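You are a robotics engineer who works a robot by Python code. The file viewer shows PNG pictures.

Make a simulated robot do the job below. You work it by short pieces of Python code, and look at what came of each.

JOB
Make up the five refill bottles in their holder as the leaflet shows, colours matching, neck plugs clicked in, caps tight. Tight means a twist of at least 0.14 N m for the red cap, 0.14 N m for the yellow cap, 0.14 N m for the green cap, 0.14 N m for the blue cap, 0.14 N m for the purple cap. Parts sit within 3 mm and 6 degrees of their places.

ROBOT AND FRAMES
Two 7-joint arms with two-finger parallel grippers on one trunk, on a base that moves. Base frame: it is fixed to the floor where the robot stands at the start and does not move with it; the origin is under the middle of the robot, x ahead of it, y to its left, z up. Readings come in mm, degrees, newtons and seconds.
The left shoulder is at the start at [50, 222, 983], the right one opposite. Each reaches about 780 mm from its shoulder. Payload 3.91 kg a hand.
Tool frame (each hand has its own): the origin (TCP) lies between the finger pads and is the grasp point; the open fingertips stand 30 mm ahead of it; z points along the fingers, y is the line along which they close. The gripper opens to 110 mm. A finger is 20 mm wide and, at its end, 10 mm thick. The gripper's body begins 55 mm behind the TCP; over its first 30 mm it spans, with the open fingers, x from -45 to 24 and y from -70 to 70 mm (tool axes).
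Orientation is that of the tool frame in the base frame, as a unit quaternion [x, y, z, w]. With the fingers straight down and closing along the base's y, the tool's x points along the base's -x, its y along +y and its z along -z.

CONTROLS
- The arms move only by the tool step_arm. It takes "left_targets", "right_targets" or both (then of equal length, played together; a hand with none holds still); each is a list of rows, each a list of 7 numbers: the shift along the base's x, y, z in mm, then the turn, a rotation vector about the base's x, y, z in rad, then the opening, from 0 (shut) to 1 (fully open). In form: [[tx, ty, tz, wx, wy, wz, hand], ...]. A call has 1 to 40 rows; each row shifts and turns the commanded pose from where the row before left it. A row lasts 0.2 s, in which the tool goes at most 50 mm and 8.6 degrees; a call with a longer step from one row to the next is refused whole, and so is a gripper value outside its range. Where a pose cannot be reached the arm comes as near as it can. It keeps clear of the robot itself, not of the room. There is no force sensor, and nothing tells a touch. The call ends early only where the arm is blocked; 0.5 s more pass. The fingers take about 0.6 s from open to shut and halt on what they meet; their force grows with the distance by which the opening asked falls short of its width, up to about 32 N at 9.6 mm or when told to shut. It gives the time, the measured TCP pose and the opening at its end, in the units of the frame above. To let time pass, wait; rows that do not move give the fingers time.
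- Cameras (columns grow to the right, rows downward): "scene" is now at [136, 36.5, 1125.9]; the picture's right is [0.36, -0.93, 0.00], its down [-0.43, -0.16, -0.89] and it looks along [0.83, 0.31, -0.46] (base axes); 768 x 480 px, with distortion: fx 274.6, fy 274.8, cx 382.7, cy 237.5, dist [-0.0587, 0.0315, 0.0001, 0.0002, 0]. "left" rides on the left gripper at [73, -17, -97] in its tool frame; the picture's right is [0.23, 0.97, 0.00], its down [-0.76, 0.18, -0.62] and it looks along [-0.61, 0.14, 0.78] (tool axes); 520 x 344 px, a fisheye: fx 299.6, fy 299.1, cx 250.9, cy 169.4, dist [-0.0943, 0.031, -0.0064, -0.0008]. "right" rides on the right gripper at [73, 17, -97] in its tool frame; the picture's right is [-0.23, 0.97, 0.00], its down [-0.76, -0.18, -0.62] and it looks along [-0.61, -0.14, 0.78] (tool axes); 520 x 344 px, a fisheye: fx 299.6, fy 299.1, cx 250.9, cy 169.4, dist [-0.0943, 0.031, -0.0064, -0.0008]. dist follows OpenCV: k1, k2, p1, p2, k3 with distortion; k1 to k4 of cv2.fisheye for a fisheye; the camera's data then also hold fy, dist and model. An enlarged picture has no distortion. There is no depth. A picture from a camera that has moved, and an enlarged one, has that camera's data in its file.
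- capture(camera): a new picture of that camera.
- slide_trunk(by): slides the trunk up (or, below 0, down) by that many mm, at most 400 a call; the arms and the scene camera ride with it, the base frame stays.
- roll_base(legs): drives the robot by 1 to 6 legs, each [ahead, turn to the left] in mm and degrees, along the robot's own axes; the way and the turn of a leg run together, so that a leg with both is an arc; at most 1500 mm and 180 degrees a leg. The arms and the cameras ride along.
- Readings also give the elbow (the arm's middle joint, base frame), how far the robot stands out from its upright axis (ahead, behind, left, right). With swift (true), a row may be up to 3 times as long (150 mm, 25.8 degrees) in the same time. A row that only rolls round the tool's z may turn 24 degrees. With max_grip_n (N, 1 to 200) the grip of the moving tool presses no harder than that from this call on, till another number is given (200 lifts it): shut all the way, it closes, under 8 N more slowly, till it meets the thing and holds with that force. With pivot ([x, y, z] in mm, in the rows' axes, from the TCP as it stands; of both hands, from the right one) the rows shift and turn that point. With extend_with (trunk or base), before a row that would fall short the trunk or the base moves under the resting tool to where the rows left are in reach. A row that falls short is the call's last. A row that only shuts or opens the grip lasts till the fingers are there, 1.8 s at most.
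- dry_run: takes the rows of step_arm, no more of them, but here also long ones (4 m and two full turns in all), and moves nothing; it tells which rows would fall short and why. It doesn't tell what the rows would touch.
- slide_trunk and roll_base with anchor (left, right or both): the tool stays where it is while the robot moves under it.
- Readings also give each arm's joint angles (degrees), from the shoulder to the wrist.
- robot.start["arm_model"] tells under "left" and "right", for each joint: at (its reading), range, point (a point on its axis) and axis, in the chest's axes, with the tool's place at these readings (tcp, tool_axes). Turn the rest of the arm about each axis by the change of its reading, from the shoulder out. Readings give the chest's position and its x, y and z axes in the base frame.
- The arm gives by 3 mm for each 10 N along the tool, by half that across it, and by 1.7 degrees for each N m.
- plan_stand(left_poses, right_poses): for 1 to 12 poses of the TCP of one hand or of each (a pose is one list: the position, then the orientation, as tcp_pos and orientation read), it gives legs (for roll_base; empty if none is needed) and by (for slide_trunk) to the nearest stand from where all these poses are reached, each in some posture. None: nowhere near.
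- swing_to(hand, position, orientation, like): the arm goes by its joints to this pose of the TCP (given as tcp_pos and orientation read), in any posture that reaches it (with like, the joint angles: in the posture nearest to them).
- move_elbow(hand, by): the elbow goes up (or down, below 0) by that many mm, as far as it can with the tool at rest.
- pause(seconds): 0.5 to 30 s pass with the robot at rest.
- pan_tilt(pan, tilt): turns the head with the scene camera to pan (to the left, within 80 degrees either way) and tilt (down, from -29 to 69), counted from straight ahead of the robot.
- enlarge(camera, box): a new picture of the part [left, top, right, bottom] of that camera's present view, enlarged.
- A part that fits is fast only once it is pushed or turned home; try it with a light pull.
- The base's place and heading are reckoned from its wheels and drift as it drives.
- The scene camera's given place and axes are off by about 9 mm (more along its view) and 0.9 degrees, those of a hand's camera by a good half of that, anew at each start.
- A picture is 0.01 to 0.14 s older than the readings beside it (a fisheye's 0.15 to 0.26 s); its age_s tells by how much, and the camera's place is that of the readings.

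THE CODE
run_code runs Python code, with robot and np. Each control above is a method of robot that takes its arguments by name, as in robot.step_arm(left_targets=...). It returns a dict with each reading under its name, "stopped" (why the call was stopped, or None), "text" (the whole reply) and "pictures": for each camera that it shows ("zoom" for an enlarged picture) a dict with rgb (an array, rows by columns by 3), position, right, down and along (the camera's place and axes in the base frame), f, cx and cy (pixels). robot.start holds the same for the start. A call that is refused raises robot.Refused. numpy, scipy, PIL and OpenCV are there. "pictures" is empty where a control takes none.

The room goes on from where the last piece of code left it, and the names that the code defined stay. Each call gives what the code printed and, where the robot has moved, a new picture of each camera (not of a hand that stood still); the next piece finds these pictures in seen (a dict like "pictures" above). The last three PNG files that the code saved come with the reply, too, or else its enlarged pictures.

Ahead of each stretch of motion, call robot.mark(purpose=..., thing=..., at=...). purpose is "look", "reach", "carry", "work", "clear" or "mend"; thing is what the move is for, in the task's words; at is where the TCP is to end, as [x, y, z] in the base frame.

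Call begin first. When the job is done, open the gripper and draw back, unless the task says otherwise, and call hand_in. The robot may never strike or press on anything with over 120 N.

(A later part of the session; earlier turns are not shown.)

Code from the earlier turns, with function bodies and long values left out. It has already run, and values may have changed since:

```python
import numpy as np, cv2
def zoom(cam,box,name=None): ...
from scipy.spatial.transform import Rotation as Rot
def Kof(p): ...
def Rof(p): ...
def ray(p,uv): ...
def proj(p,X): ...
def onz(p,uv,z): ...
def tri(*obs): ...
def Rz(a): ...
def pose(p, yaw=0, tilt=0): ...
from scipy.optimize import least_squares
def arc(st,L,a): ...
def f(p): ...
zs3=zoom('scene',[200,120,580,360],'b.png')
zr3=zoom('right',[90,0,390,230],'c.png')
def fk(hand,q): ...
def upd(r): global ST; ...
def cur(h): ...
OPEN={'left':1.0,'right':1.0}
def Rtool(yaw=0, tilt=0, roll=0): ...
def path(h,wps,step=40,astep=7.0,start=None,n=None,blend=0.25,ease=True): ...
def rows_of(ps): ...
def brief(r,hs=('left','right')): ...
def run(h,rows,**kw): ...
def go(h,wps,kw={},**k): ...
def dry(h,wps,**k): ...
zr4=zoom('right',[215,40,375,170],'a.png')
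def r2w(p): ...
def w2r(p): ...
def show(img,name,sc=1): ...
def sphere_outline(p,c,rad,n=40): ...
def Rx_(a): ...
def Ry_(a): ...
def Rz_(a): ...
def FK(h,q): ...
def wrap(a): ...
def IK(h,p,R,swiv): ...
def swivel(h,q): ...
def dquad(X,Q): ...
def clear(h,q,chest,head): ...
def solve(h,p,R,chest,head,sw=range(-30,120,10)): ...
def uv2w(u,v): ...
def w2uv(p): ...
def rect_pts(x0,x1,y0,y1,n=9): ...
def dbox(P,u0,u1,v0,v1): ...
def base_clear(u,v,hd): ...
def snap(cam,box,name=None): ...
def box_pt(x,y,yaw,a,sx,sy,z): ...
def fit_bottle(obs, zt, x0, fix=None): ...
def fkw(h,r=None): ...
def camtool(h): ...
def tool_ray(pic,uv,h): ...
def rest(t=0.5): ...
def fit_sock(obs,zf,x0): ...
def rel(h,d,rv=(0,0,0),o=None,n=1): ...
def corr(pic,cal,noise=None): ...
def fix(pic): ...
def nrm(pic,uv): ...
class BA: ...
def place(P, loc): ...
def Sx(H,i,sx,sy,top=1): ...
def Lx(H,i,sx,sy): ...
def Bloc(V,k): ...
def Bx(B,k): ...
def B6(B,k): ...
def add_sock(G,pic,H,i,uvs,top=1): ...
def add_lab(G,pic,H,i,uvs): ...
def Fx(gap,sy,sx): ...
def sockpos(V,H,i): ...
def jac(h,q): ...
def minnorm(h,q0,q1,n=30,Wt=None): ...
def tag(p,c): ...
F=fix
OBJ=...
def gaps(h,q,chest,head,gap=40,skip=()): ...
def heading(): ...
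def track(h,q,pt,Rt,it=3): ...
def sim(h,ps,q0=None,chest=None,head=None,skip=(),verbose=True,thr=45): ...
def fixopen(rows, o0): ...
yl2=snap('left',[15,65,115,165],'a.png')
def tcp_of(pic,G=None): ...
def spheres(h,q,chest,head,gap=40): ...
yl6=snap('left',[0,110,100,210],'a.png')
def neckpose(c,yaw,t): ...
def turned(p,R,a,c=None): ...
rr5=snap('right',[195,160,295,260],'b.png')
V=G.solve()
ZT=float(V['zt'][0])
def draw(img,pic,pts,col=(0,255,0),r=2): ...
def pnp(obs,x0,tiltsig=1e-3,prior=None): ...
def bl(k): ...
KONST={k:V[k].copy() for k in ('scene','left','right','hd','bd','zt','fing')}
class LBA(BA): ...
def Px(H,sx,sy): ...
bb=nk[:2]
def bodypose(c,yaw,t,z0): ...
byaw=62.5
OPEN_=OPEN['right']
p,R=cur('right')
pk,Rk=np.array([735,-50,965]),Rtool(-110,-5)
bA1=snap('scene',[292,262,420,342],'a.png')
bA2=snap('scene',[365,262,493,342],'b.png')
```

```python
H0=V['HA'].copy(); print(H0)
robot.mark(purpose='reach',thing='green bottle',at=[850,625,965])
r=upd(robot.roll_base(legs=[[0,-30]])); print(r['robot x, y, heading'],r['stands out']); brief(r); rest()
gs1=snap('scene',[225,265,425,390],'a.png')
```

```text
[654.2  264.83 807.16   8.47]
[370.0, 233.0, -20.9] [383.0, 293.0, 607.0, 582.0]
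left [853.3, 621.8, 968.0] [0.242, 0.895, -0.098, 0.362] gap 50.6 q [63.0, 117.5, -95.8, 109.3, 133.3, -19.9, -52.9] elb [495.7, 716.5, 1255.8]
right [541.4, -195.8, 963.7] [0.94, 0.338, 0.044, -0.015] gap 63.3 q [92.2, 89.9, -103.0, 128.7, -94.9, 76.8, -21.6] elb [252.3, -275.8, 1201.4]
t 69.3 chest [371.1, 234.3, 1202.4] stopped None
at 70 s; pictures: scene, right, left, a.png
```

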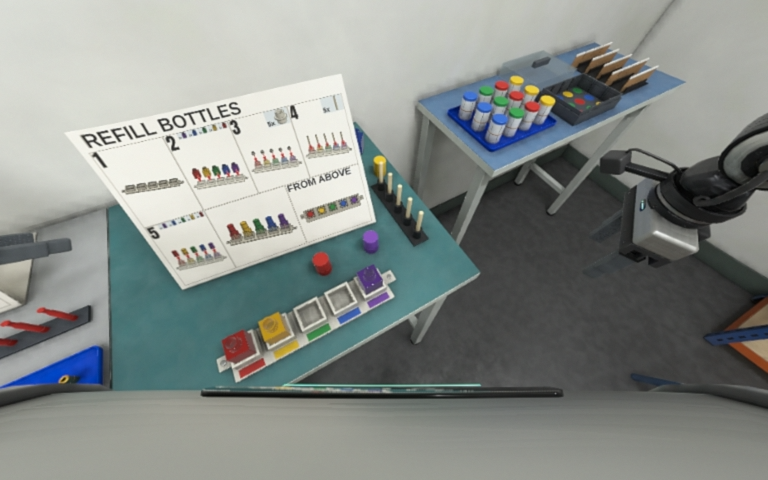

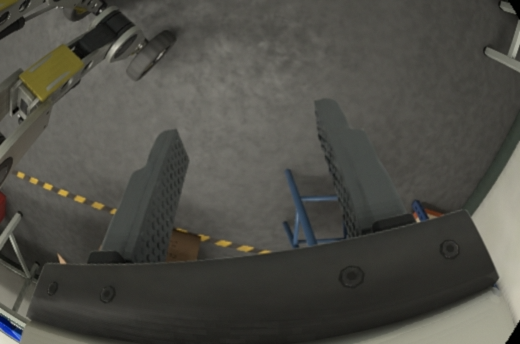

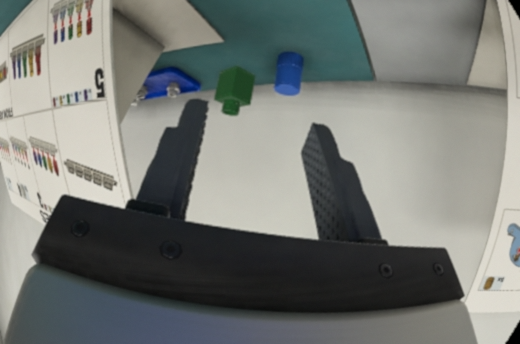

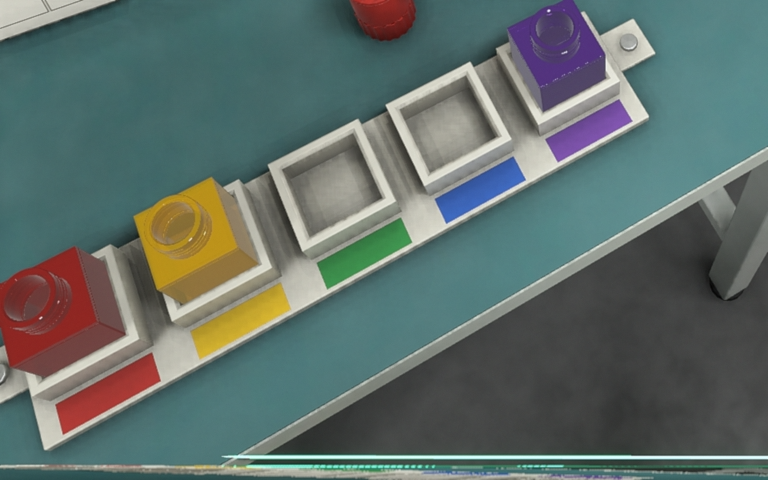

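```python
from scipy.ndimage import map_coordinates, gaussian_filter
def pj(p,X):
    if p.get('model'): return np.atleast_2d(proj(p,X))
    c=(np.atleast_2d(X)-p['position'])@Rof(p); return c[:,:2]/c[:,2:]*p['f']+[p['cx'],p['cy']]
def feat(p,kind):
    a=p['rgb'].astype(float)
    if kind=='sat': a=((a.max(2)-a.min(2))/(a.max(2)+15)*255)[...,None]
    elif kind=='lum': a=a.mean(2)[...,None]
    elif kind=='chroma': a=np.dstack([a/(a.sum(2,keepdims=True)+20)*500,a.mean(2)*0.5])
    return gaussian_filter(a,(0.8,0.8,0))
def find_edges(p,img,X,Tn,rng,sign=None,thr=3.0):
    """X: 3D points, Tn: 3D tangents. Returns ok, found uv, normals"""
    uv=pj(p,X); t=pj(p,X+Tn*0.1)-uv; t/=np.linalg.norm(t,axis=1)[:,None]+1e-12; n=np.c_[-t[:,1],t[:,0]]
    s=np.arange(-rng-1,rng+1.01,0.5); g=0
    for k in(-1.5,0,1.5):
        P=uv[:,None]+n[:,None]*s[None,:,None]+t[:,None]*k
        g=g+np.stack([map_coordinates(img[...,c],[P[...,1],P[...,0]],order=1,mode='nearest') for c in range(img.shape[2])],-1)/3
    d=g[:,2:]-g[:,:-2]; s=s[1:-1]
    m=np.linalg.norm(d,axis=2) if sign is None else d[...,0]*np.reshape(sign,(-1,1))
    i=np.clip(np.argmax(m*(1-0.3*(s/rng)**2),1),1,len(s)-2); a=np.arange(len(uv))
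    y0,y1,y2=m[a,i-1],m[a,i],m[a,i+1]; off=s[i]+0.5*np.clip(0.5*(y0-y2)/(y0-2*y1+y2-1e-9),-1,1)
    h,w=img.shape[:2]; ok=(y1>thr)&(i>1)&(i<len(s)-2)&(uv[:,0]>3)&(uv[:,0]<w-4)&(uv[:,1]>3)&(uv[:,1]<h-4)
    return ok,uv+n*off[:,None],n
def track_model(items,x0,sig,rngs=(14,6,3),thr=3.0,draw_to=None):
    """items: (fixed pic, feature kind, model(v)->(X,T), sign or None)"""
    v=np.array(x0,float); x0=v.copy(); sig=np.array(sig,float); imgs=[feat(p,k) for p,k,_,_ in items]
    for rng in rngs:
        Fd=[]
        for (p,k,m,sg),img in zip(items,imgs):
            X,Tn=m(v); Fd.append(find_edges(p,img,X,Tn,rng,sg,thr))
        def f(v):
            return np.concatenate([((pj(p,m(v)[0])-uv)*n).sum(1)[ok] for (p,k,m,sg),(ok,uv,n) in zip(items,Fd)]+[(v-x0)/sig])
        s=least_squares(f,v,loss='cauchy',f_scale=max(0.7,rng/4),x_scale=np.minimum(sig,1)); v=s.x
    e=s.fun[:-len(v)]; info='n=%d inl=%d rms=%.2f'%(len(e),(np.abs(e)<1.2).sum(),np.sqrt((e[np.abs(e)<1.2]**2).mean()) if len(e) else -1)
    if draw_to:
        ims={}
        for (p,k,m,sg),(ok,uv,n) in zip(items,Fd):
            im=ims.setdefault(id(p['rgb']),p['rgb'].copy()); q=pj(p,m(v)[0]); good=ok&(np.abs(((q-uv)*n).sum(1))<1.2)
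            for a,gd in zip(q,good):
                if np.all(np.abs(a)<3000): cv2.circle(im,(int(a[0]*16),int(a[1]*16)),14,(0,255,0) if gd else (255,0,255),-1,cv2.LINE_AA,4)
        L_=list(ims.values()); Hh=max(a.shape[0] for a in L_)
        show(np.hstack([np.pad(a,((0,Hh-a.shape[0]),(0,0),(0,0))) for a in L_]),draw_to)
    return v,info
def rect_edges(x0,x1,y0,y1,z,step=3.0,m=1.5):
    # counter-clockwise from above
    C=np.array([[x0,y0,z],[x1,y0,z],[x1,y1,z],[x0,y1,z]],float); X=[];T_=[]
    for a,b in zip(C,np.roll(C,-1,0)):
        l=np.linalg.norm(b-a); t=(b-a)/l
        for s in np.linspace(m,l-m,max(2,int(l/step))): X.append(a+t*s); T_.append(t)
    return np.array(X),np.array(T_)
def rigid(X,T_):
    def m(v):
        R=Rz_(np.radians(v[3])); return X@R.T+v[:3],T_@R.T
    return m
hd_=KONST['hd']; PITCH=hd_[0]
LABS=[rect_edges(hd_[3],hd_[4],(2-i)*PITCH-hd_[5]/2,(2-i)*PITCH+hd_[5]/2,0.2) for i in range(5)]
LABM=rigid(np.vstack([a for a,b in LABS]),np.vstack([b for a,b in LABS]))
def locate(pics,x0,name=None,sig=(20,20,1.0,2),rngs=(25,12,6,3)):
    return track_model([(F(p),'sat',LABM,-1) for p in pics],x0,sig,rngs,thr=6,draw_to=name)
print(locate([bA1,bA2],H0),H0)
Hc,info=locate([gs1],H0,'a.png'); print(Hc,info)
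gl1=snap('left',[205,40,305,140],'b.png'); gl2=snap('left',[120,35,220,135],'c.png')
```

```text
(array([654.43, 265.21, 807.04,   8.46]), 'n=238 inl=238 rms=0.32') [654.2  264.83 807.16   8.47]
[655.2  265.1  807.19   8.62] n=180 inl=180 rms=0.32
at 70 s; pictures: a.png, b.png, c.png
```

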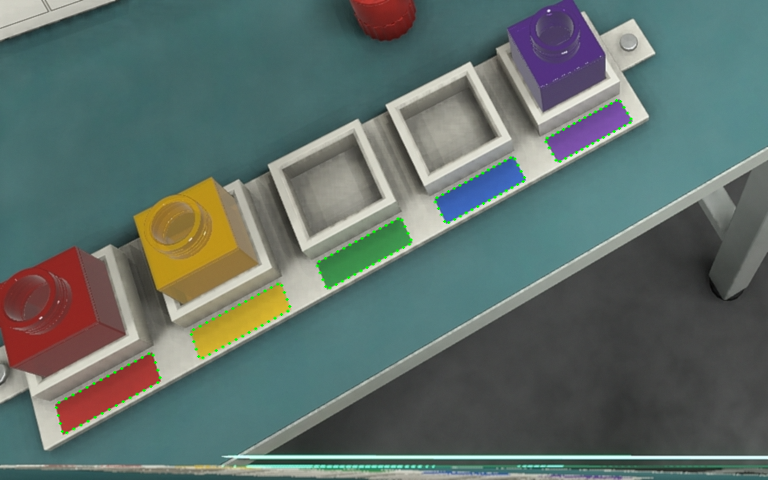

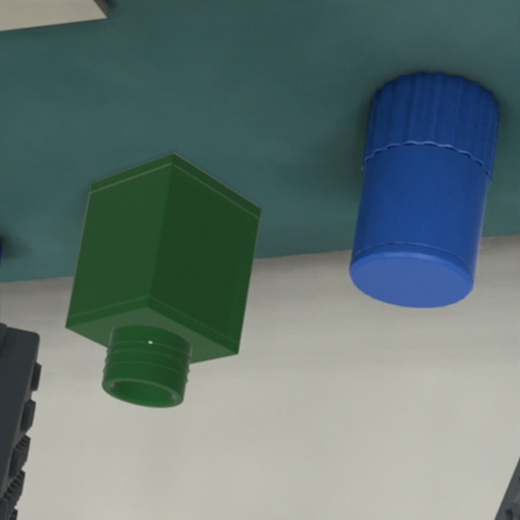

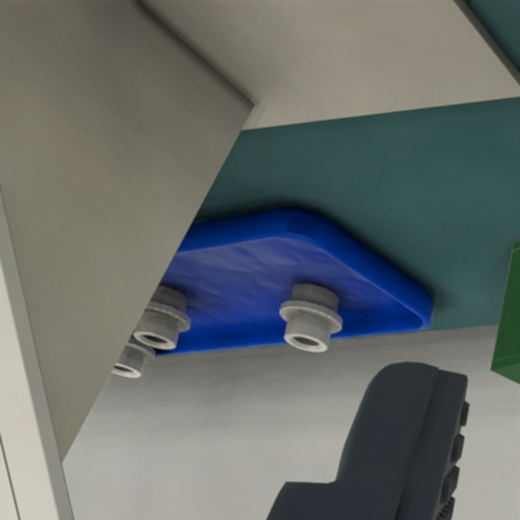

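```python
og=[((-1,-1,0),(90,182)),((-1,1,0),(174,152)),((1,1,0),(262,208)),((-1,-1,1),(65,327)),((-1,1,1),(148,307)),((1,1,1),(238,354)),('neck',(143,393))]
vg,e=pnp([(F(gl1),bl(k),uv) for k,uv in og],[1073,487,ZT,0,0,22],prior=np.array([50,50,1.,1,1,50])); print(vg,e)
pg,Rg=neckpose(vg[:2],-45,44); zg=Rg.apply([0,0,1]); print(pg)
w2=[([975,603,945],Rtool(-40,44)),(pg-zg*62,Rg)]
sim('left',path('left',w2+[(pg,)]),skip=('grnbot',)); t=dry('left',w2+[(pg,)]); assert 'every' in t
robot.mark(purpose='reach',thing='green bottle',at=list(map(float,pg)))
r=go('left',w2,step=40,start=tcp_of(gl1)); rest()
gl3=snap('left',[190,10,330,150],'a.png'); gl4=snap('left',[60,20,190,150],'b.png'); gl5=snap('left',[330,0,520,150],'c.png')
```

```text
[1070.59  487.81  802.53   -0.      0.     23.09] 0.51
[1059.17  499.23  877.23]
rows 9 end q [ 64.  66. -91.  58. 139. -33. -65.] swiv 72 margins [102.  31.  52.  36.  25.  81. 107.] err 0.0 {'leaf': (38, 5), 'wall': (23, 8), 'blucap': (44, 8)}
every row is in reach
left [1031.4, 528.3, 920.8] [0.355, 0.856, -0.146, 0.346] gap 50.6 q [67.3, 76.8, -90.7, 69.0, 134.8, -35.0, -60.3] elb [675.8, 664.1, 1169.2]
t 71.7 chest [371.0, 234.2, 1202.4] stopped None
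at 72 s; pictures: scene, left, a.png, b.png, c.png
```

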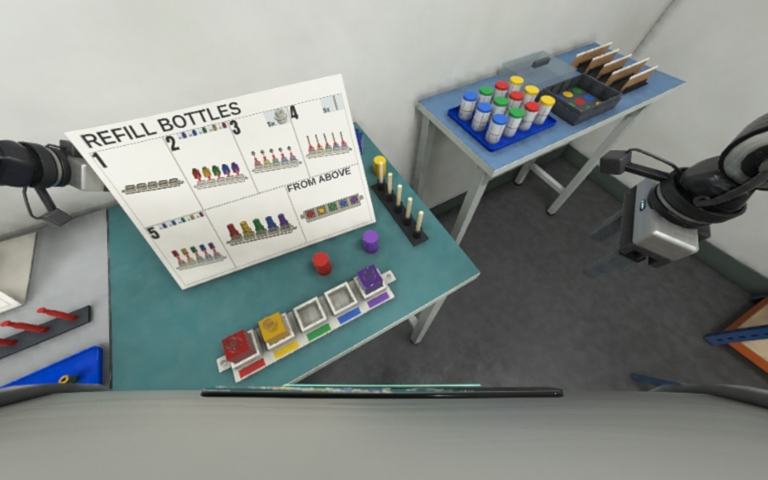

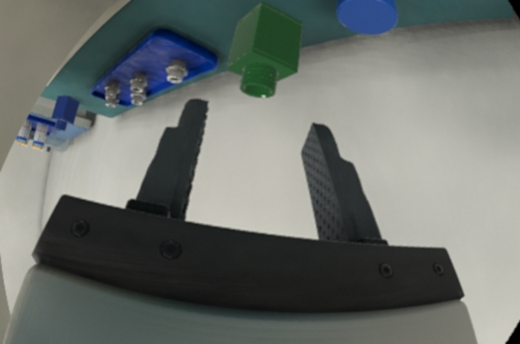

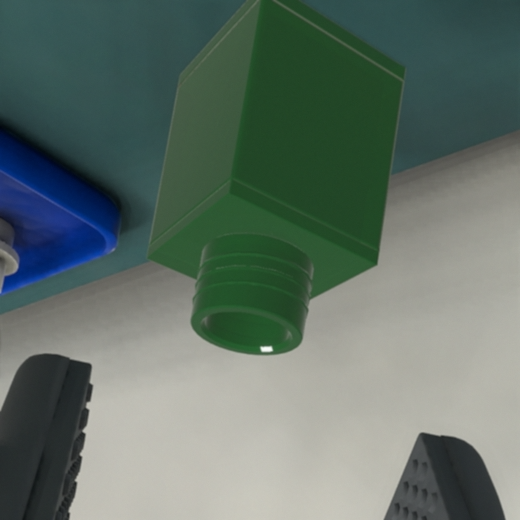

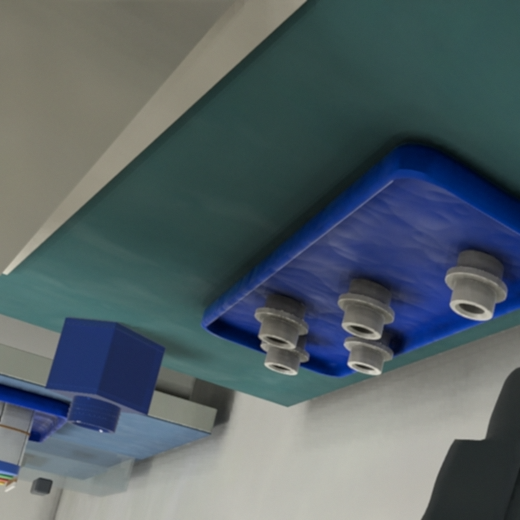

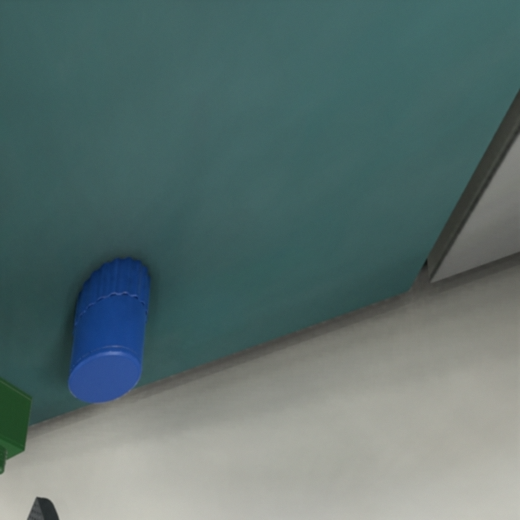

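```python
PL={}
for n,a,b in [(1,(282,368),(86,308)),(2,(278,341),(150,271)),(3,(364,368),(178,323)),(4,(361,330),(251,276)),(5,(471,310),(369,273))]:
    X,e=tri((F(gl4),a),(F(zr4),b)); PL[n]=X; print(n,X,e,w2uv(X))
print('plug5',tri((F(gl4),(471,310)),(F(gl2),(306,341)),(F(yl6),(323,284)),(F(yl2),(356,322))))
og3=[((-1,-1,0),(180,75)),((1,1,0),(406,68)),((-1,-1,1),(148,259)),((-1,1,1),(229,193)),((1,1,1),(378,265)),('neck',(247,330))]
vg,e=pnp([(F(gl3),bl(k),uv) for k,uv in og3],vg,prior=np.array([50,50,1.5,1,1,50])); print(vg,e)
pg,Rg=neckpose(vg[:2],-45,44); pg[2]+=vg[2]-ZT+0.3; print(pg)
r=go('left',[(pg,Rg)],step=25,start=tcp_of(gl3)); rest()
gl6=snap('left',[180,0,340,160],'a.png')
```

```text
1 [1103.84  192.39  826.11] [0.24 0.24] [ 519.16 -138.53]
2 [1082.08  232.95  826.  ] [0.2 0.2] [503.78 -95.14]
3 [1117.8   249.03  826.43] [0.07 0.07] [541.52 -84.66]
4 [1089.22  293.63  825.86] [0.25 0.25] [520.02 -36.25]
5 [1092.33  364.58  826.04] [0.15 0.15] [533.83  33.42]
plug5 (array([1091.93,  364.29,  824.37]), array([1.51, 1.67, 1.11, 0.9 ]))
[1075.98  485.64  803.16   -0.      0.     23.76] 0.32
[1064.56  497.06  878.79]
left [1063.0, 498.6, 877.5] [0.354, 0.857, -0.143, 0.346] gap 50.6 q [62.8, 65.4, -88.5, 56.5, 137.5, -33.5, -64.2] elb [710.9, 623.5, 1139.0]
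t 73.6 chest [371.0, 234.2, 1202.4] stopped None
at 74 s; pictures: scene, left, a.png
```

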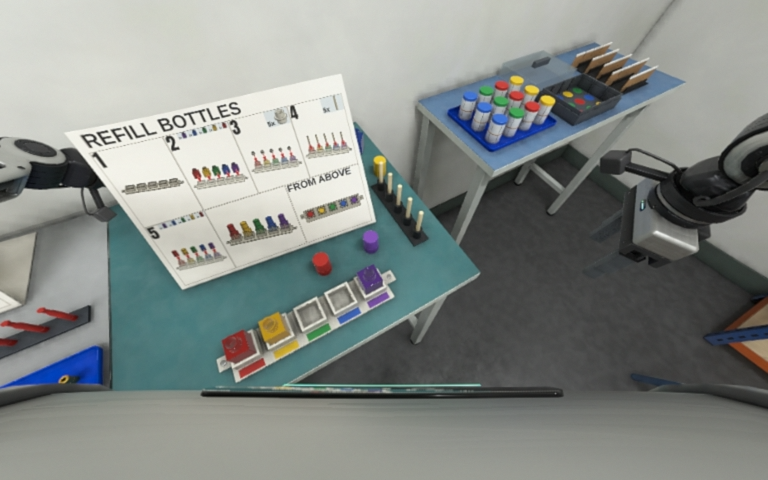

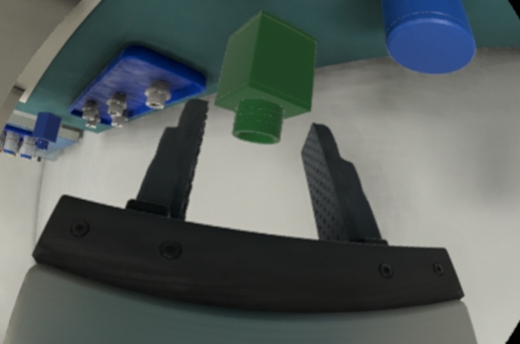

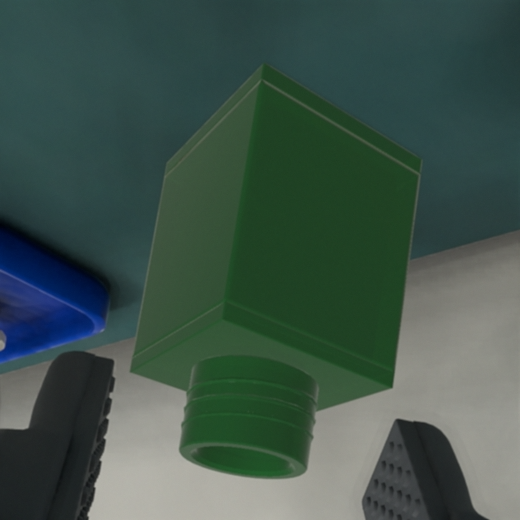

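```python
og6=[((-1,-1,0),(166,162)),((-1,1,0),(264,63)),((1,1,0),(423,159)),((-1,-1,1),(130,372)),((-1,1,1),(223,318)),((1,1,1),(394,387)),('neck',(243,461))]
vg,e=pnp([(F(gl6),bl(k),uv) for k,uv in og6],vg,prior=np.array([50,50,3,1,1,50])); st=tcp_of(gl6); print(vg,e,st[0])
want,_=neckpose(vg[:2],-45,44); want[2]+=vg[2]-ZT; print('corr',want-st[0],'tool',st[1].inv().apply(want-st[0]))
relp=st[1].inv().apply(vg[:3]-want)
Rp=Rz(8.5-vg[5])*st[1]; gp=sockpos(V,'HA',2)-Rp.apply(relp); print(gp)
wout=[(want+[-6,8,28],),([1000,585,950],),([860,625,975],Rtool(-45,44))]
OPEN_=OPEN['left']; OPEN['left']=0.22
q,*_=sim('left',path('left',wout),skip=('grnbot',))
for hd in(30,50):
    st2=turned(wout[-1][0],wout[-1][1],hd); print(st2[0])
    w=[([580,480,975],Rtool(-45,44)),(gp+[-8,15,85],Rp),(gp+[0,0,50],),(gp,)]
    sim('left',path('left',w,start=st2),q0=q,head=heading()+hd,skip=('grnbot','sock2'))
OPEN['left']=OPEN_
```

```text
[1075.94  488.03  802.43   -0.      0.     23.53] 0.46 [1062.89  501.01  878.81]
corr [ 1.63 -1.56 -1.05] tool [-0.9   0.03  2.32]
[646.13 278.82 882.48]
rows 9 end q [ 67. 114. -95.  99. 144. -37. -74.] swiv 65 margins [103.  33.  52.  45.  20.  76.  98.] err 0.0 {'wall': (31, 0)}
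[598.35 817.48 975.  ]
rows 18 end q [-77. 173.  27. 132. 161.  44. -57.] swiv 39 margins [-11. -26.  52. -11.  -2.  71.  98.] err 3.6 {'sock0': (32, 17), 'sock1': (10, 17)}
[384.68 860.33 975.  ]
rows 20 end q [ 44.  24. -85. 119.  44. -52.   2.] swiv 121 margins [104.  32.  52.   3.  20.  53.  98.] err 0.0 {'sock0': (32, 19), 'sock1': (10, 19)}
at 74 s; pictures: none, as the robot has not moved
```

```python
print('wick0 top',tri((F(zs3),(684,275)),(F(zr3),(60,199))),tri((F(zs3),(684,275)),(F(rr5),(156,497))))
r=run('left',rel('left',want-st[0])+rel('left',(0,0,0),o=0.0),max_grip_n=25)
robot.mark(purpose='carry',thing='green bottle',at=list(map(float,gp)))
p,R=cur('left')
r=go('left',[(p+[-5,6,28],),([1000,585,955],),([860,625,995],)],step=40); rest(); del OBJ['grnbot']
gl7=snap('left',[180,0,340,160],'a.png')
```

```text
wick0 top (array([748.23,   8.01, 886.5 ]), array([1.24, 1.24])) (array([748.06,   7.11, 887.21]), array([0.13, 0.13]))
left [1066.2, 497.0, 876.2] [0.354, 0.857, -0.143, 0.346] gap 22.6 q [62.7, 64.6, -88.3, 55.6, 137.3, -33.7, -64.2] elb [712.0, 623.1, 1135.1]
t 75.4 chest [371.0, 234.2, 1202.4] stopped None
left [858.4, 625.3, 993.9] [0.354, 0.857, -0.143, 0.346] gap 22.5 q [69.4, 116.1, -92.6, 101.0, 139.0, -40.0, -67.6] elb [499.0, 716.8, 1242.5]
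t 77.6 chest [372.5, 233.3, 1200.8] stopped None
at 78 s; pictures: scene, left, a.png
```

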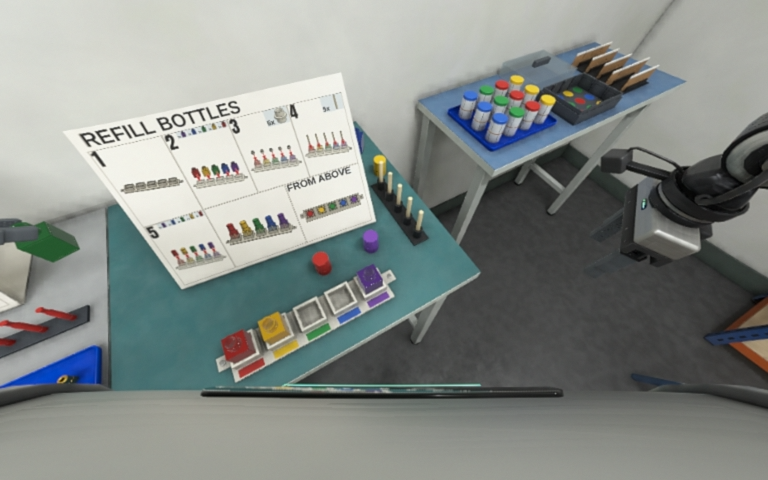

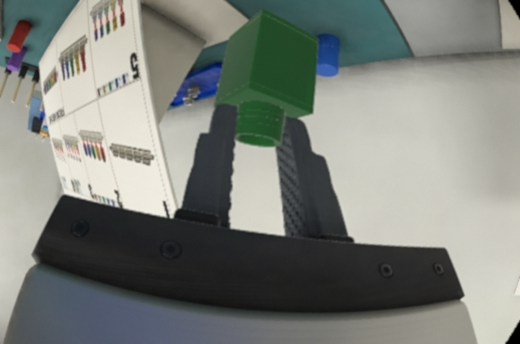

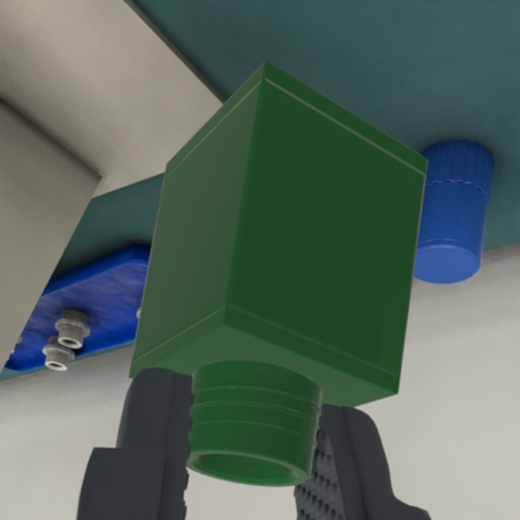

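```python
og7=[((-1,-1,0),(167,165)),((-1,1,0),(266,61)),((1,1,0),(427,160)),((-1,-1,1),(130,378)),((-1,1,1),(224,324)),((1,1,1),(399,393)),('neck',(247,469))]
st=tcp_of(gl7)
vh,e=pnp([(F(gl7),bl(k),uv) for k,uv in og7],[870,614,920,0,0,23.5],tiltsig=2.0); print(vh,e)
Rb_=Rot.from_rotvec(np.radians([vh[3],vh[4],0]))*Rz(vh[5]); inh=(st[1].inv().apply(vh[:3]-st[0]),st[1].inv()*Rb_)
def tool_for(inh,pos,Robj):
    R=Robj*inh[1].inv(); return np.array(pos)-R.apply(inh[0]),R
r=upd(robot.roll_base(legs=[[0,50]])); print(r['robot x, y, heading']); rest()
gs2=snap('scene',[380,250,580,375]); Hc,info=locate([gs2],H0,'a.png'); print(Hc,info)
gp,Rp=tool_for(inh,place(Hc,[0,0,0]),Rz(Hc[3])); print(gp,Rp.as_euler('ZYZ',degrees=True))
w=[([590,500,975],Rtool(-40,44)),(gp+[-8,15,80],Rp),(gp+[0,0,50],),(gp+[0,0,25],)]
sim('left',path('left',w),skip=('sock2',)); t=dry('left',w+[(gp,)])
```

```text
[870.92 612.86 921.19  -0.2    0.31  23.75] 0.52
[372.0, 231.9, 29.0]
[653.73 266.31 806.67   8.6 ] n=151 inl=151 rms=0.36
[645.45 279.84 881.1 ] [-59.28 136.04   0.81]
rows 19 end q [ 49.  24. -87. 122.  46. -53.   6.] swiv 117 margins [101.  30.  54.   4.  25.  57. 104.] err 0.0 {'sock1': (27, 18)}
every row is in reach
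at 81 s; pictures: scene, right, left, a.png
```

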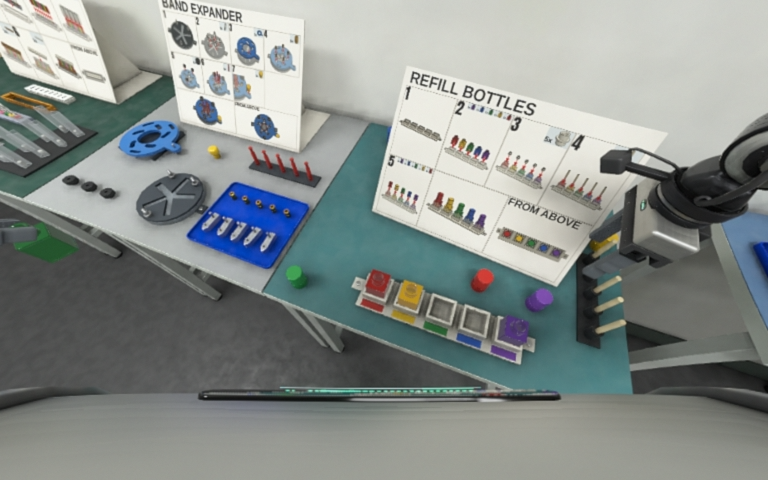

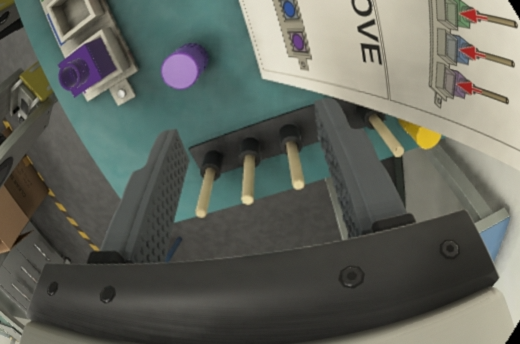

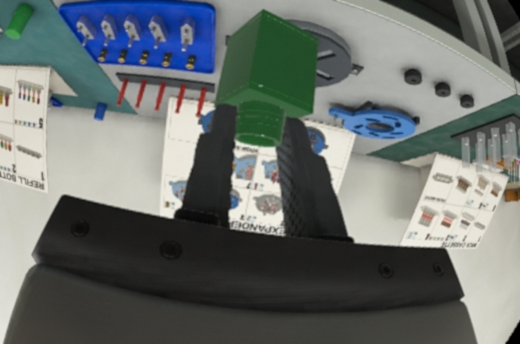

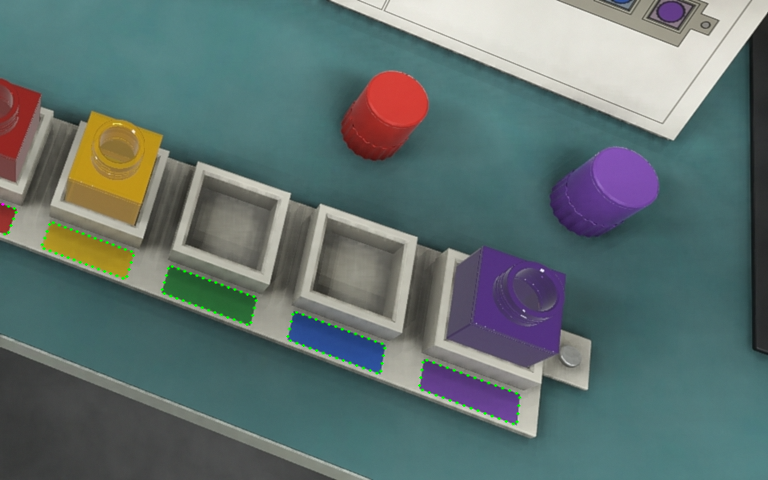

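```python
wk1=snap('right',[170,100,330,240])
w=[([590,500,980],Rtool(-40,44)),(gp+[-6,12,85],Rp),(gp+[0,0,52],),(gp+[0,0,25],)]
r=go('left',w,step=45); rest()
gl8=snap('left',[170,0,350,160],'a.png'); gs3=snap('scene',[385,265,513,345],'b.png')
```

```text
left [646.5, 279.7, 907.1] [0.464, 0.802, -0.185, 0.327] gap 22.5 q [49.3, 24.3, -86.6, 122.0, 46.4, -53.3, 6.2] elb [442.9, 647.9, 1019.5]
t 85.1 chest [371.8, 233.4, 1201.8] stopped None
at 86 s; pictures: scene, left, a.png, b.png
```

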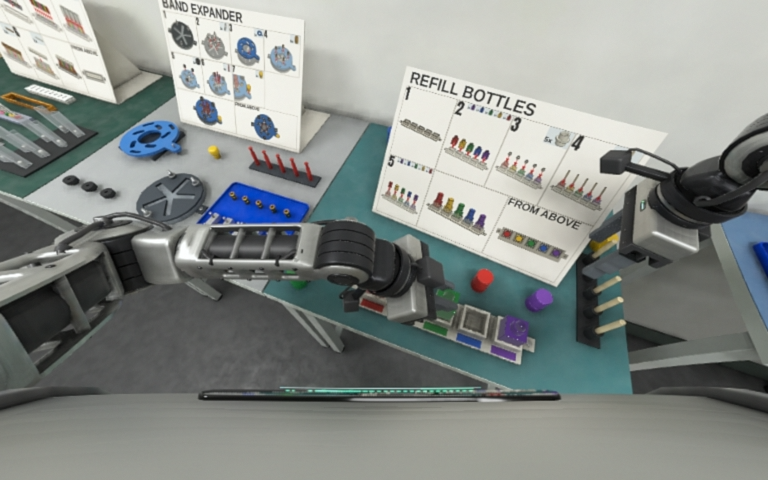

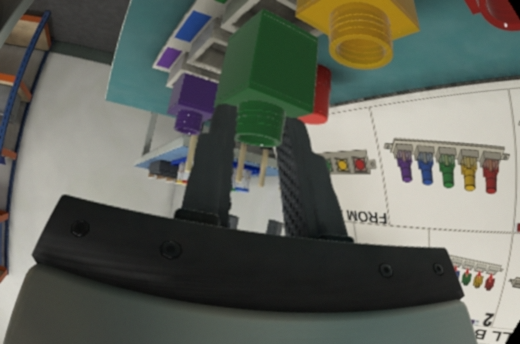

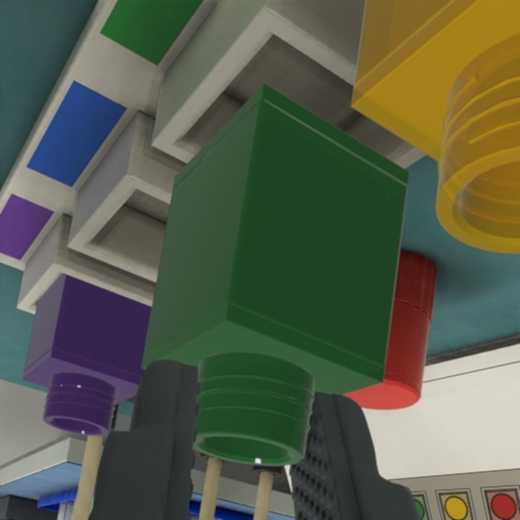

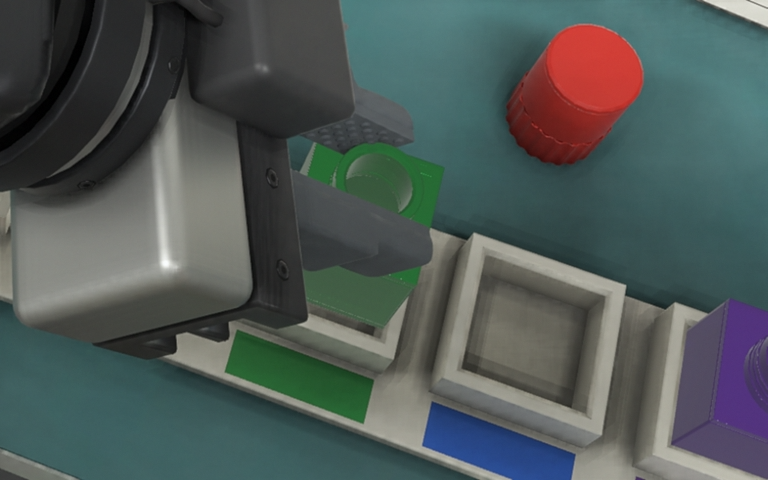

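```python
L=LBA(); L.par('H',Hc,[1.5,1.5,1,.2]); L.par('held',[654,266,832,0,0,8.5],[50,50,50,1,1,10])
add_lab(L,gl8,'H',3,[(126,108),(72,186),(26,165),(74,80)]); add_lab(L,gl8,'H',2,[None,(158,66),(100,32),None]); add_lab(L,gl8,'H',4,[(54,212),(21,259),None,(12,194)])
add_sock(L,gl8,'H',2,[None,None,(151,146),(267,7)]); add_sock(L,gl8,'H',3,[None,None,(67,247),(129,174)])
add_lab(L,gs3,'H',2,[(238,330),(375,378),(365,422),(224,372)]); add_sock(L,gs3,'H',3,[(473,233),(627,285),(602,435),(439,378)])
for k,uv in [((-1,-1,0),(175,177)),((-1,1,0),(266,84)),((1,1,0),(409,173)),((-1,-1,1),(142,367)),((-1,1,1),(227,319)),((1,1,1),(384,381)),('neck',(248,448))]: L.add(gl8,B6('held',k),uv)
for k,uv in [((1,1,1),(315,142)),((1,-1,1),(445,168)),((-1,-1,1),(416,287)),((-1,-1,0),(385,327)),('neck',(379,182))]: L.add(gs3,B6('held',k),uv)
W=L.solve(); print('delta',sockpos(W,'H',2)-W['held'][:3],W['H'][3]-W['held'][5])
```

```text
H [654.02 265.77 807.16   8.56] +- [0.69 0.72 0.73 0.14]
held [652.83 266.14 834.09  -0.34  -0.39   8.84] +- [0.73 0.73 0.73 0.4  0.39 0.53]
rms 1.5449679679071264 [('(315, 142)', np.float64(7.9)), ('(379, 182)', np.float64(1.4)), ('(439, 378)', np.float64(1.3)), ('(385, 327)', np.float64(1.3)), ('(365, 422)', np.float64(1.0)), ('(248, 448)', np.float64(1.0))]
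delta [  1.18  -0.36 -26.92] -0.2782868879712517
at 86 s; pictures: none, as the robot has not moved
```

```python
r=run('left',rel('left',(1.1,-0.35,-7),(0,0,np.radians(-0.25)))+rel('left',(0,0,-16.5),n=3)+rel('left',(0,0,-3.5))); rest()
gl9=snap('left',[170,0,350,160],'a.png'); gs4=snap('scene',[385,265,513,345],'b.png')
```

```text
left [647.1, 279.5, 881.5] [0.467, 0.799, -0.187, 0.328] gap 22.5 q [47.3, 24.4, -88.4, 118.3, 45.4, -49.6, 3.2] elb [435.8, 643.7, 1014.0]
t 86.8 chest [371.6, 233.5, 1201.9] stopped None
at 87 s; pictures: scene, left, a.png, b.png
```

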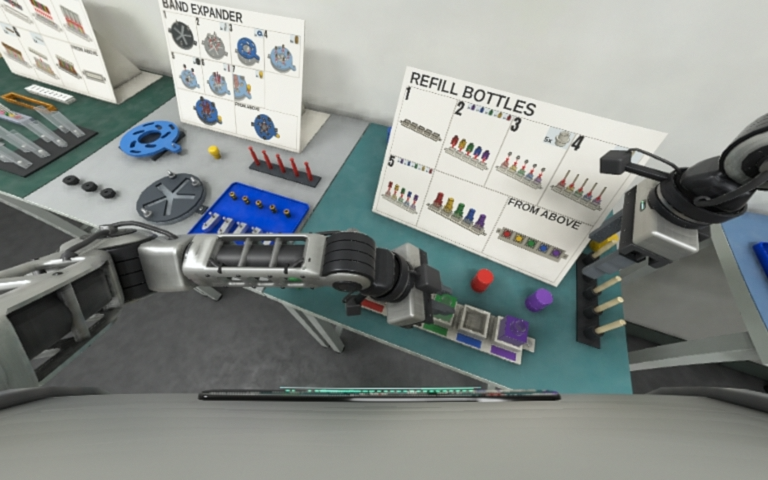

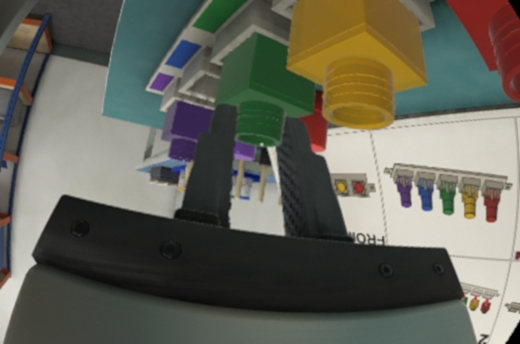

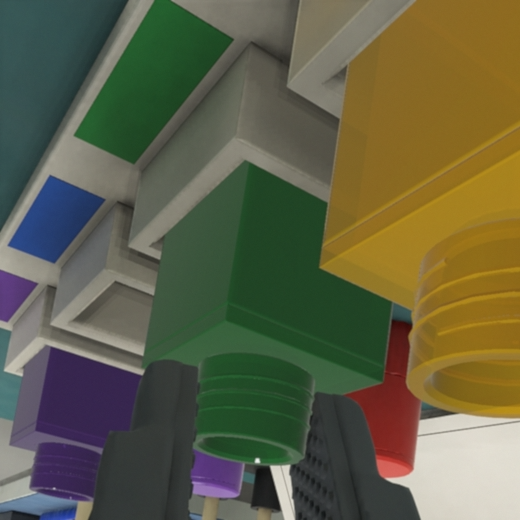

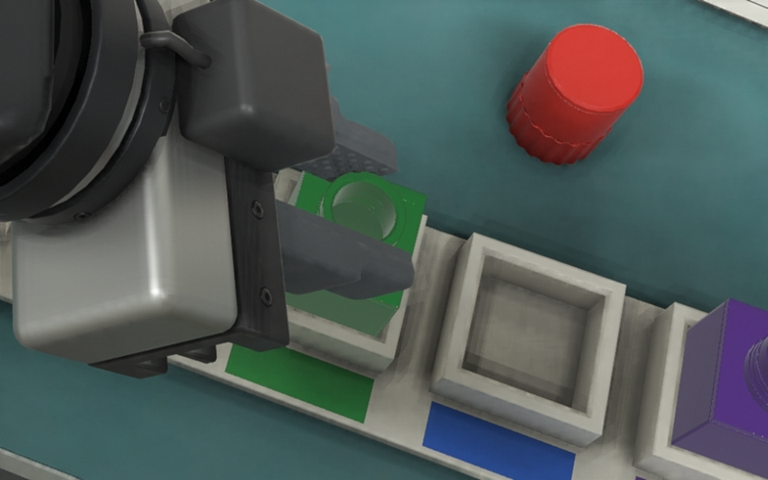

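```python
OBJ['sock2'][3]=867
p,R=cur('left'); pk=r2w([290,400,985]); Rk=Rtool(heading()-55,10)
w=[(p+[-12,20,48],),(pk,Rk)]
sim('left',path('left',w),skip=('sock2',))
robot.mark(purpose='clear',thing='green bottle',at=list(map(float,pk)))
r=run('left',rel('left',(0,0,0),o=0.45))
r=go('left',w,step=45)
t=20
gb,Rb=bodypose(bb,byaw-180,-t,ZT); zb_=Rb.apply([0,0,1])
w=[([850,-5,965],Rtool(-100,-12)),([945,-30,960],Rb),(gb-zb_*75,)]
print(gb,gb-zb_*75)
sim('right',path('right',w+[(gb,)]),skip=('blubot',)); dry('right',w+[(gb,)])
```

```text
rows 15 end q [ 63. 105. -74. 126.  95. -70. -34.] swiv 79 margins [107.  42.  59.   0.  69.  45. 138.] err 0.0 {'sock0': (35, 0), 'sock1': (15, 0)}
left [646.8, 279.4, 877.9] [0.468, 0.801, -0.185, 0.324] gap 49.4 q [47.2, 24.1, -88.6, 117.9, 45.3, -49.8, 3.1] elb [436.3, 643.5, 1007.4]
t 87.9 chest [371.8, 233.4, 1201.7] stopped None
left [429.9, 725.1, 985.9] [0.223, 0.971, -0.017, 0.086] gap 49.4 q [63.9, 104.7, -74.2, 126.1, 95.0, -70.0, -34.2] elb [121.5, 688.0, 1230.8]
t 91.3 chest [371.9, 233.5, 1202.2] stopped None
[1066.35   36.95  857.01] [1054.5    14.19  927.49]
rows 12 end q [  77.   61. -108.   51.  -58.   51.  -55.] swiv 66 margins [ 76.  43.  38.  16.  70.  39. 117.] err 0.0 {'leaf': (27, 1), 'wick2': (44, 3), 'wick3': (44, 4), 'wick4': (42, 6)}
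every row is in reach
at 91 s; pictures: scene, left
```

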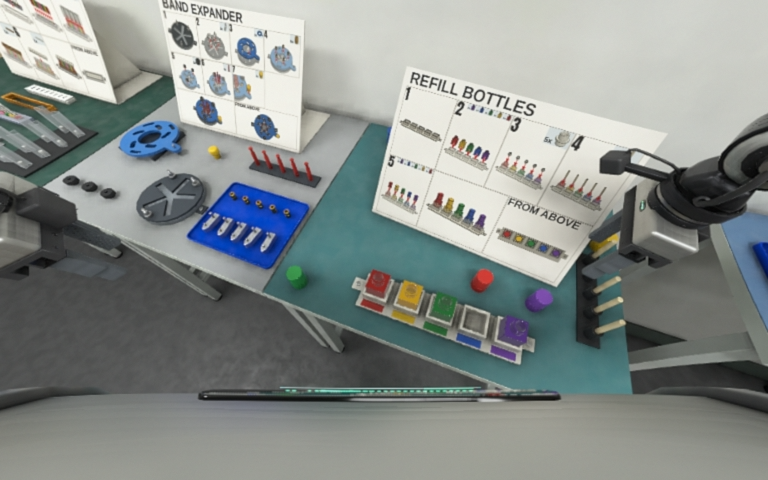

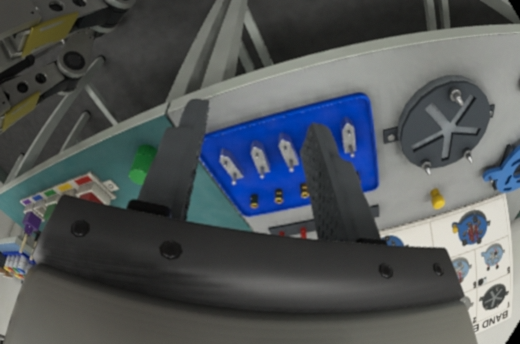

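```python
robot.mark(purpose='reach',thing='blue bottle',at=list(map(float,gb)))
w=[([835,-10,965],Rtool(-100,-12)),([945,-35,960],Rb),(gb-zb_*72,)]
r=go('right',w,step=45); rest()
br1=snap('right',[185,20,325,160],'a.png')
```

```text
right [1055.5, 17.2, 924.7] [0.842, 0.511, 0.15, -0.09] gap 63.3 q [89.6, 70.1, -110.3, 62.7, -64.5, 57.4, -49.2] elb [761.5, -117.7, 1190.7]
t 93.8 chest [370.6, 234.4, 1198.7] stopped None
at 94 s; pictures: scene, right, a.png
```

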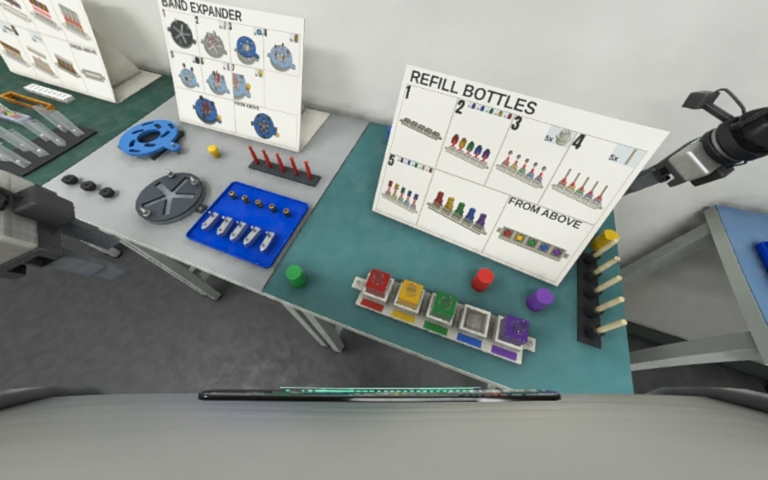

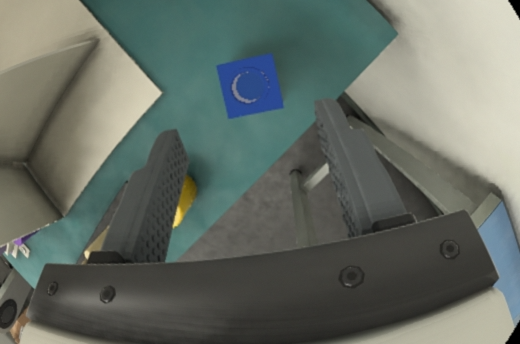

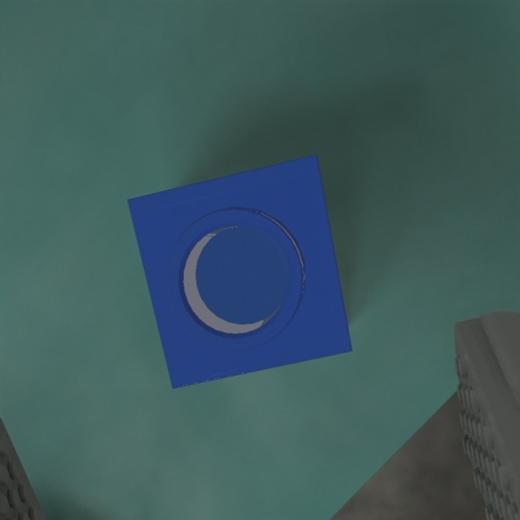

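```python
ob=[((1,1,1),(128,199)),((1,-1,1),(317,154)),((-1,-1,1),(352,351)),((-1,1,1),(173,388))]
vb,e=pnp([(F(br1),bl(k),uv) for k,uv in ob],[*bb,ZT,0,0,62],prior=np.array([50,50,1.,1,1,50])); print(vb,e)
gb,Rb=bodypose(vb[:2],vb[5]-180,-20,vb[2]); print(gb)
br0=snap('right',[300,0,520,230],'b.png')
r=go('right',[(gb,Rb)],step=28,start=tcp_of(br1)); rest()
br2=snap('right',[165,55,335,225],'a.png')
```

```text
[1068.22   44.1   801.55   -0.     -0.     62.45] 0.08
[1065.05   38.04  856.66]
right [1067.2, 35.2, 856.9] [0.842, 0.511, 0.148, -0.089] gap 63.3 q [77.7, 60.8, -108.1, 50.8, -57.4, 51.2, -55.7] elb [783.6, -79.5, 1155.9]
t 95.9 chest [370.7, 234.5, 1198.7] stopped None
at 96 s; pictures: scene, right, b.png, a.png
```

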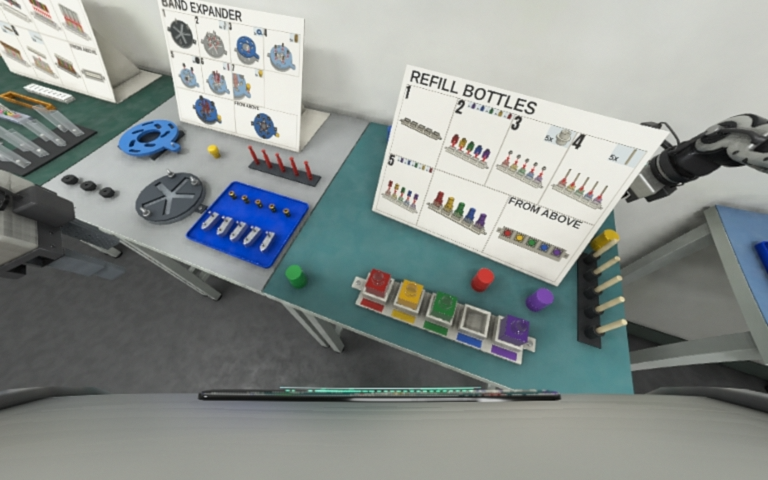

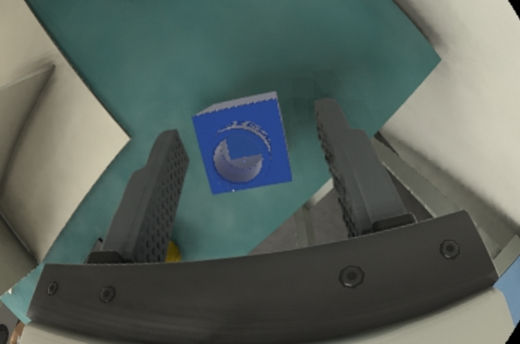

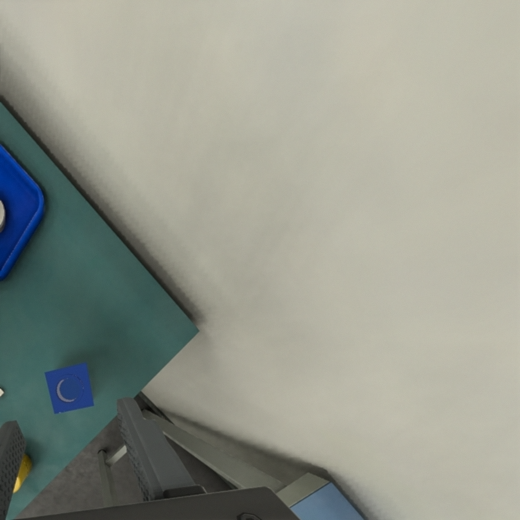

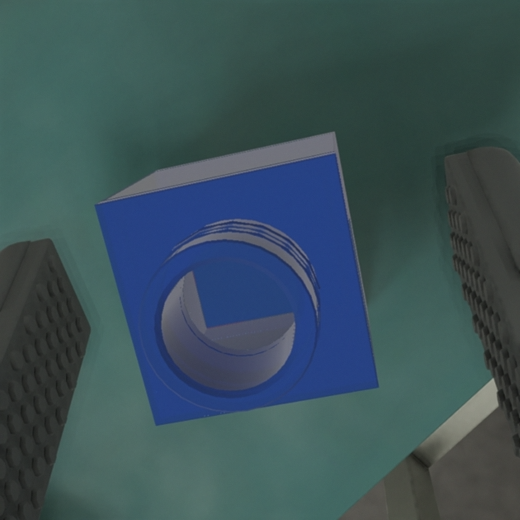

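```python
ob=[((1,1,1),(95,205)),((1,-1,1),(335,153)),((-1,-1,1),(378,386)),((-1,1,1),(156,425)),((1,1,0),(160,169)),((1,-1,0),(334,131))]
vb,e=pnp([(F(br2),bl(k),uv) for k,uv in ob],vb,prior=np.array([50,50,3.,1,1,50])); st=tcp_of(br2); want,_=bodypose(vb[:2],vb[5]-180,-20,vb[2]); d=want-st[0]; print(vb,e,'corr',d,st[1].inv().apply(d))
dy=st[1].apply([0,st[1].inv().apply(d)[1],0])
inh=(st[1].inv().apply(vb[:3]-st[0]-dy),st[1].inv()*Rz(vb[5]))
gp,Rp=tool_for(inh,place(Hc,[0,-PITCH,0]),Rz(Hc[3]+180)); print(gp,Rp.as_euler('ZYZ',degrees=True))
w=[(gb+[-5,-9,45],),([995,-30,965],),([870,-15,975],Rtool(-95,-20)),([785,100,965],Rtool(-40,-20)),(gp+[25,-5,85],Rp),(gp+[0,0,60],),(gp+[0,0,25],)]
OPEN_=OPEN['right']; OPEN['right']=0.32
sim('right',path('right',w+[(gp,)]),skip=('blubot','sock3')); OPEN['right']=OPEN_; t=dry('right',w+[(gp,)])
```

```text
[1067.43   43.41  802.25   -0.     -0.     62.45] 0.7 corr [-1.53  0.35 -1.1 ] [-0.75 -1.52  0.89]
[669.34 206.17 862.88] [-171.5   159.98  179.93]
rows 26 end q [  82.   52. -116.  126.  -93.   65.  -89.] swiv 78 margins [71. 42. 31. 14. 71. 39. 80.] err 0.0 {'leaf': (38, 10), 'sock2': (-4, 24), 'sock4': (2, 24)}
every row is in reach
at 96 s; pictures: scene
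```

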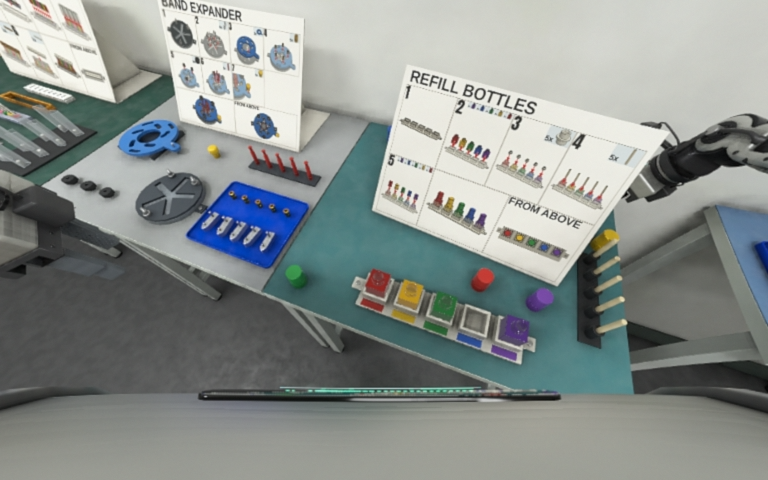

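```python
r=run('right',rel('right',dy)+rel('right',(0,0,0),o=0.0),max_grip_n=22)
robot.mark(purpose='carry',thing='blue bottle',at=list(map(float,gp)))
r=go('right',w,step=45); rest(); del OBJ['blubot']
br3=snap('right',[150,0,350,200],'a.png'); bs3=snap('scene',[405,275,533,355],'b.png')
```

```text
right [1065.8, 37.6, 857.3] [0.842, 0.512, 0.144, -0.09] gap 35.2 q [77.9, 60.8, -108.3, 51.3, -57.8, 51.4, -55.0] elb [783.6, -79.5, 1155.9]
t 97.6 chest [370.7, 234.6, 1198.7] stopped None
right [671.4, 204.1, 888.5] [-0.071, 0.982, -0.009, -0.177] gap 35.2 q [84.2, 54.6, -114.1, 128.2, -89.7, 67.8, -88.9] elb [798.8, -49.5, 1172.6]
t 103.1 chest [371.2, 233.0, 1198.6] stopped None
at 104 s; pictures: scene, right, a.png, b.png
```

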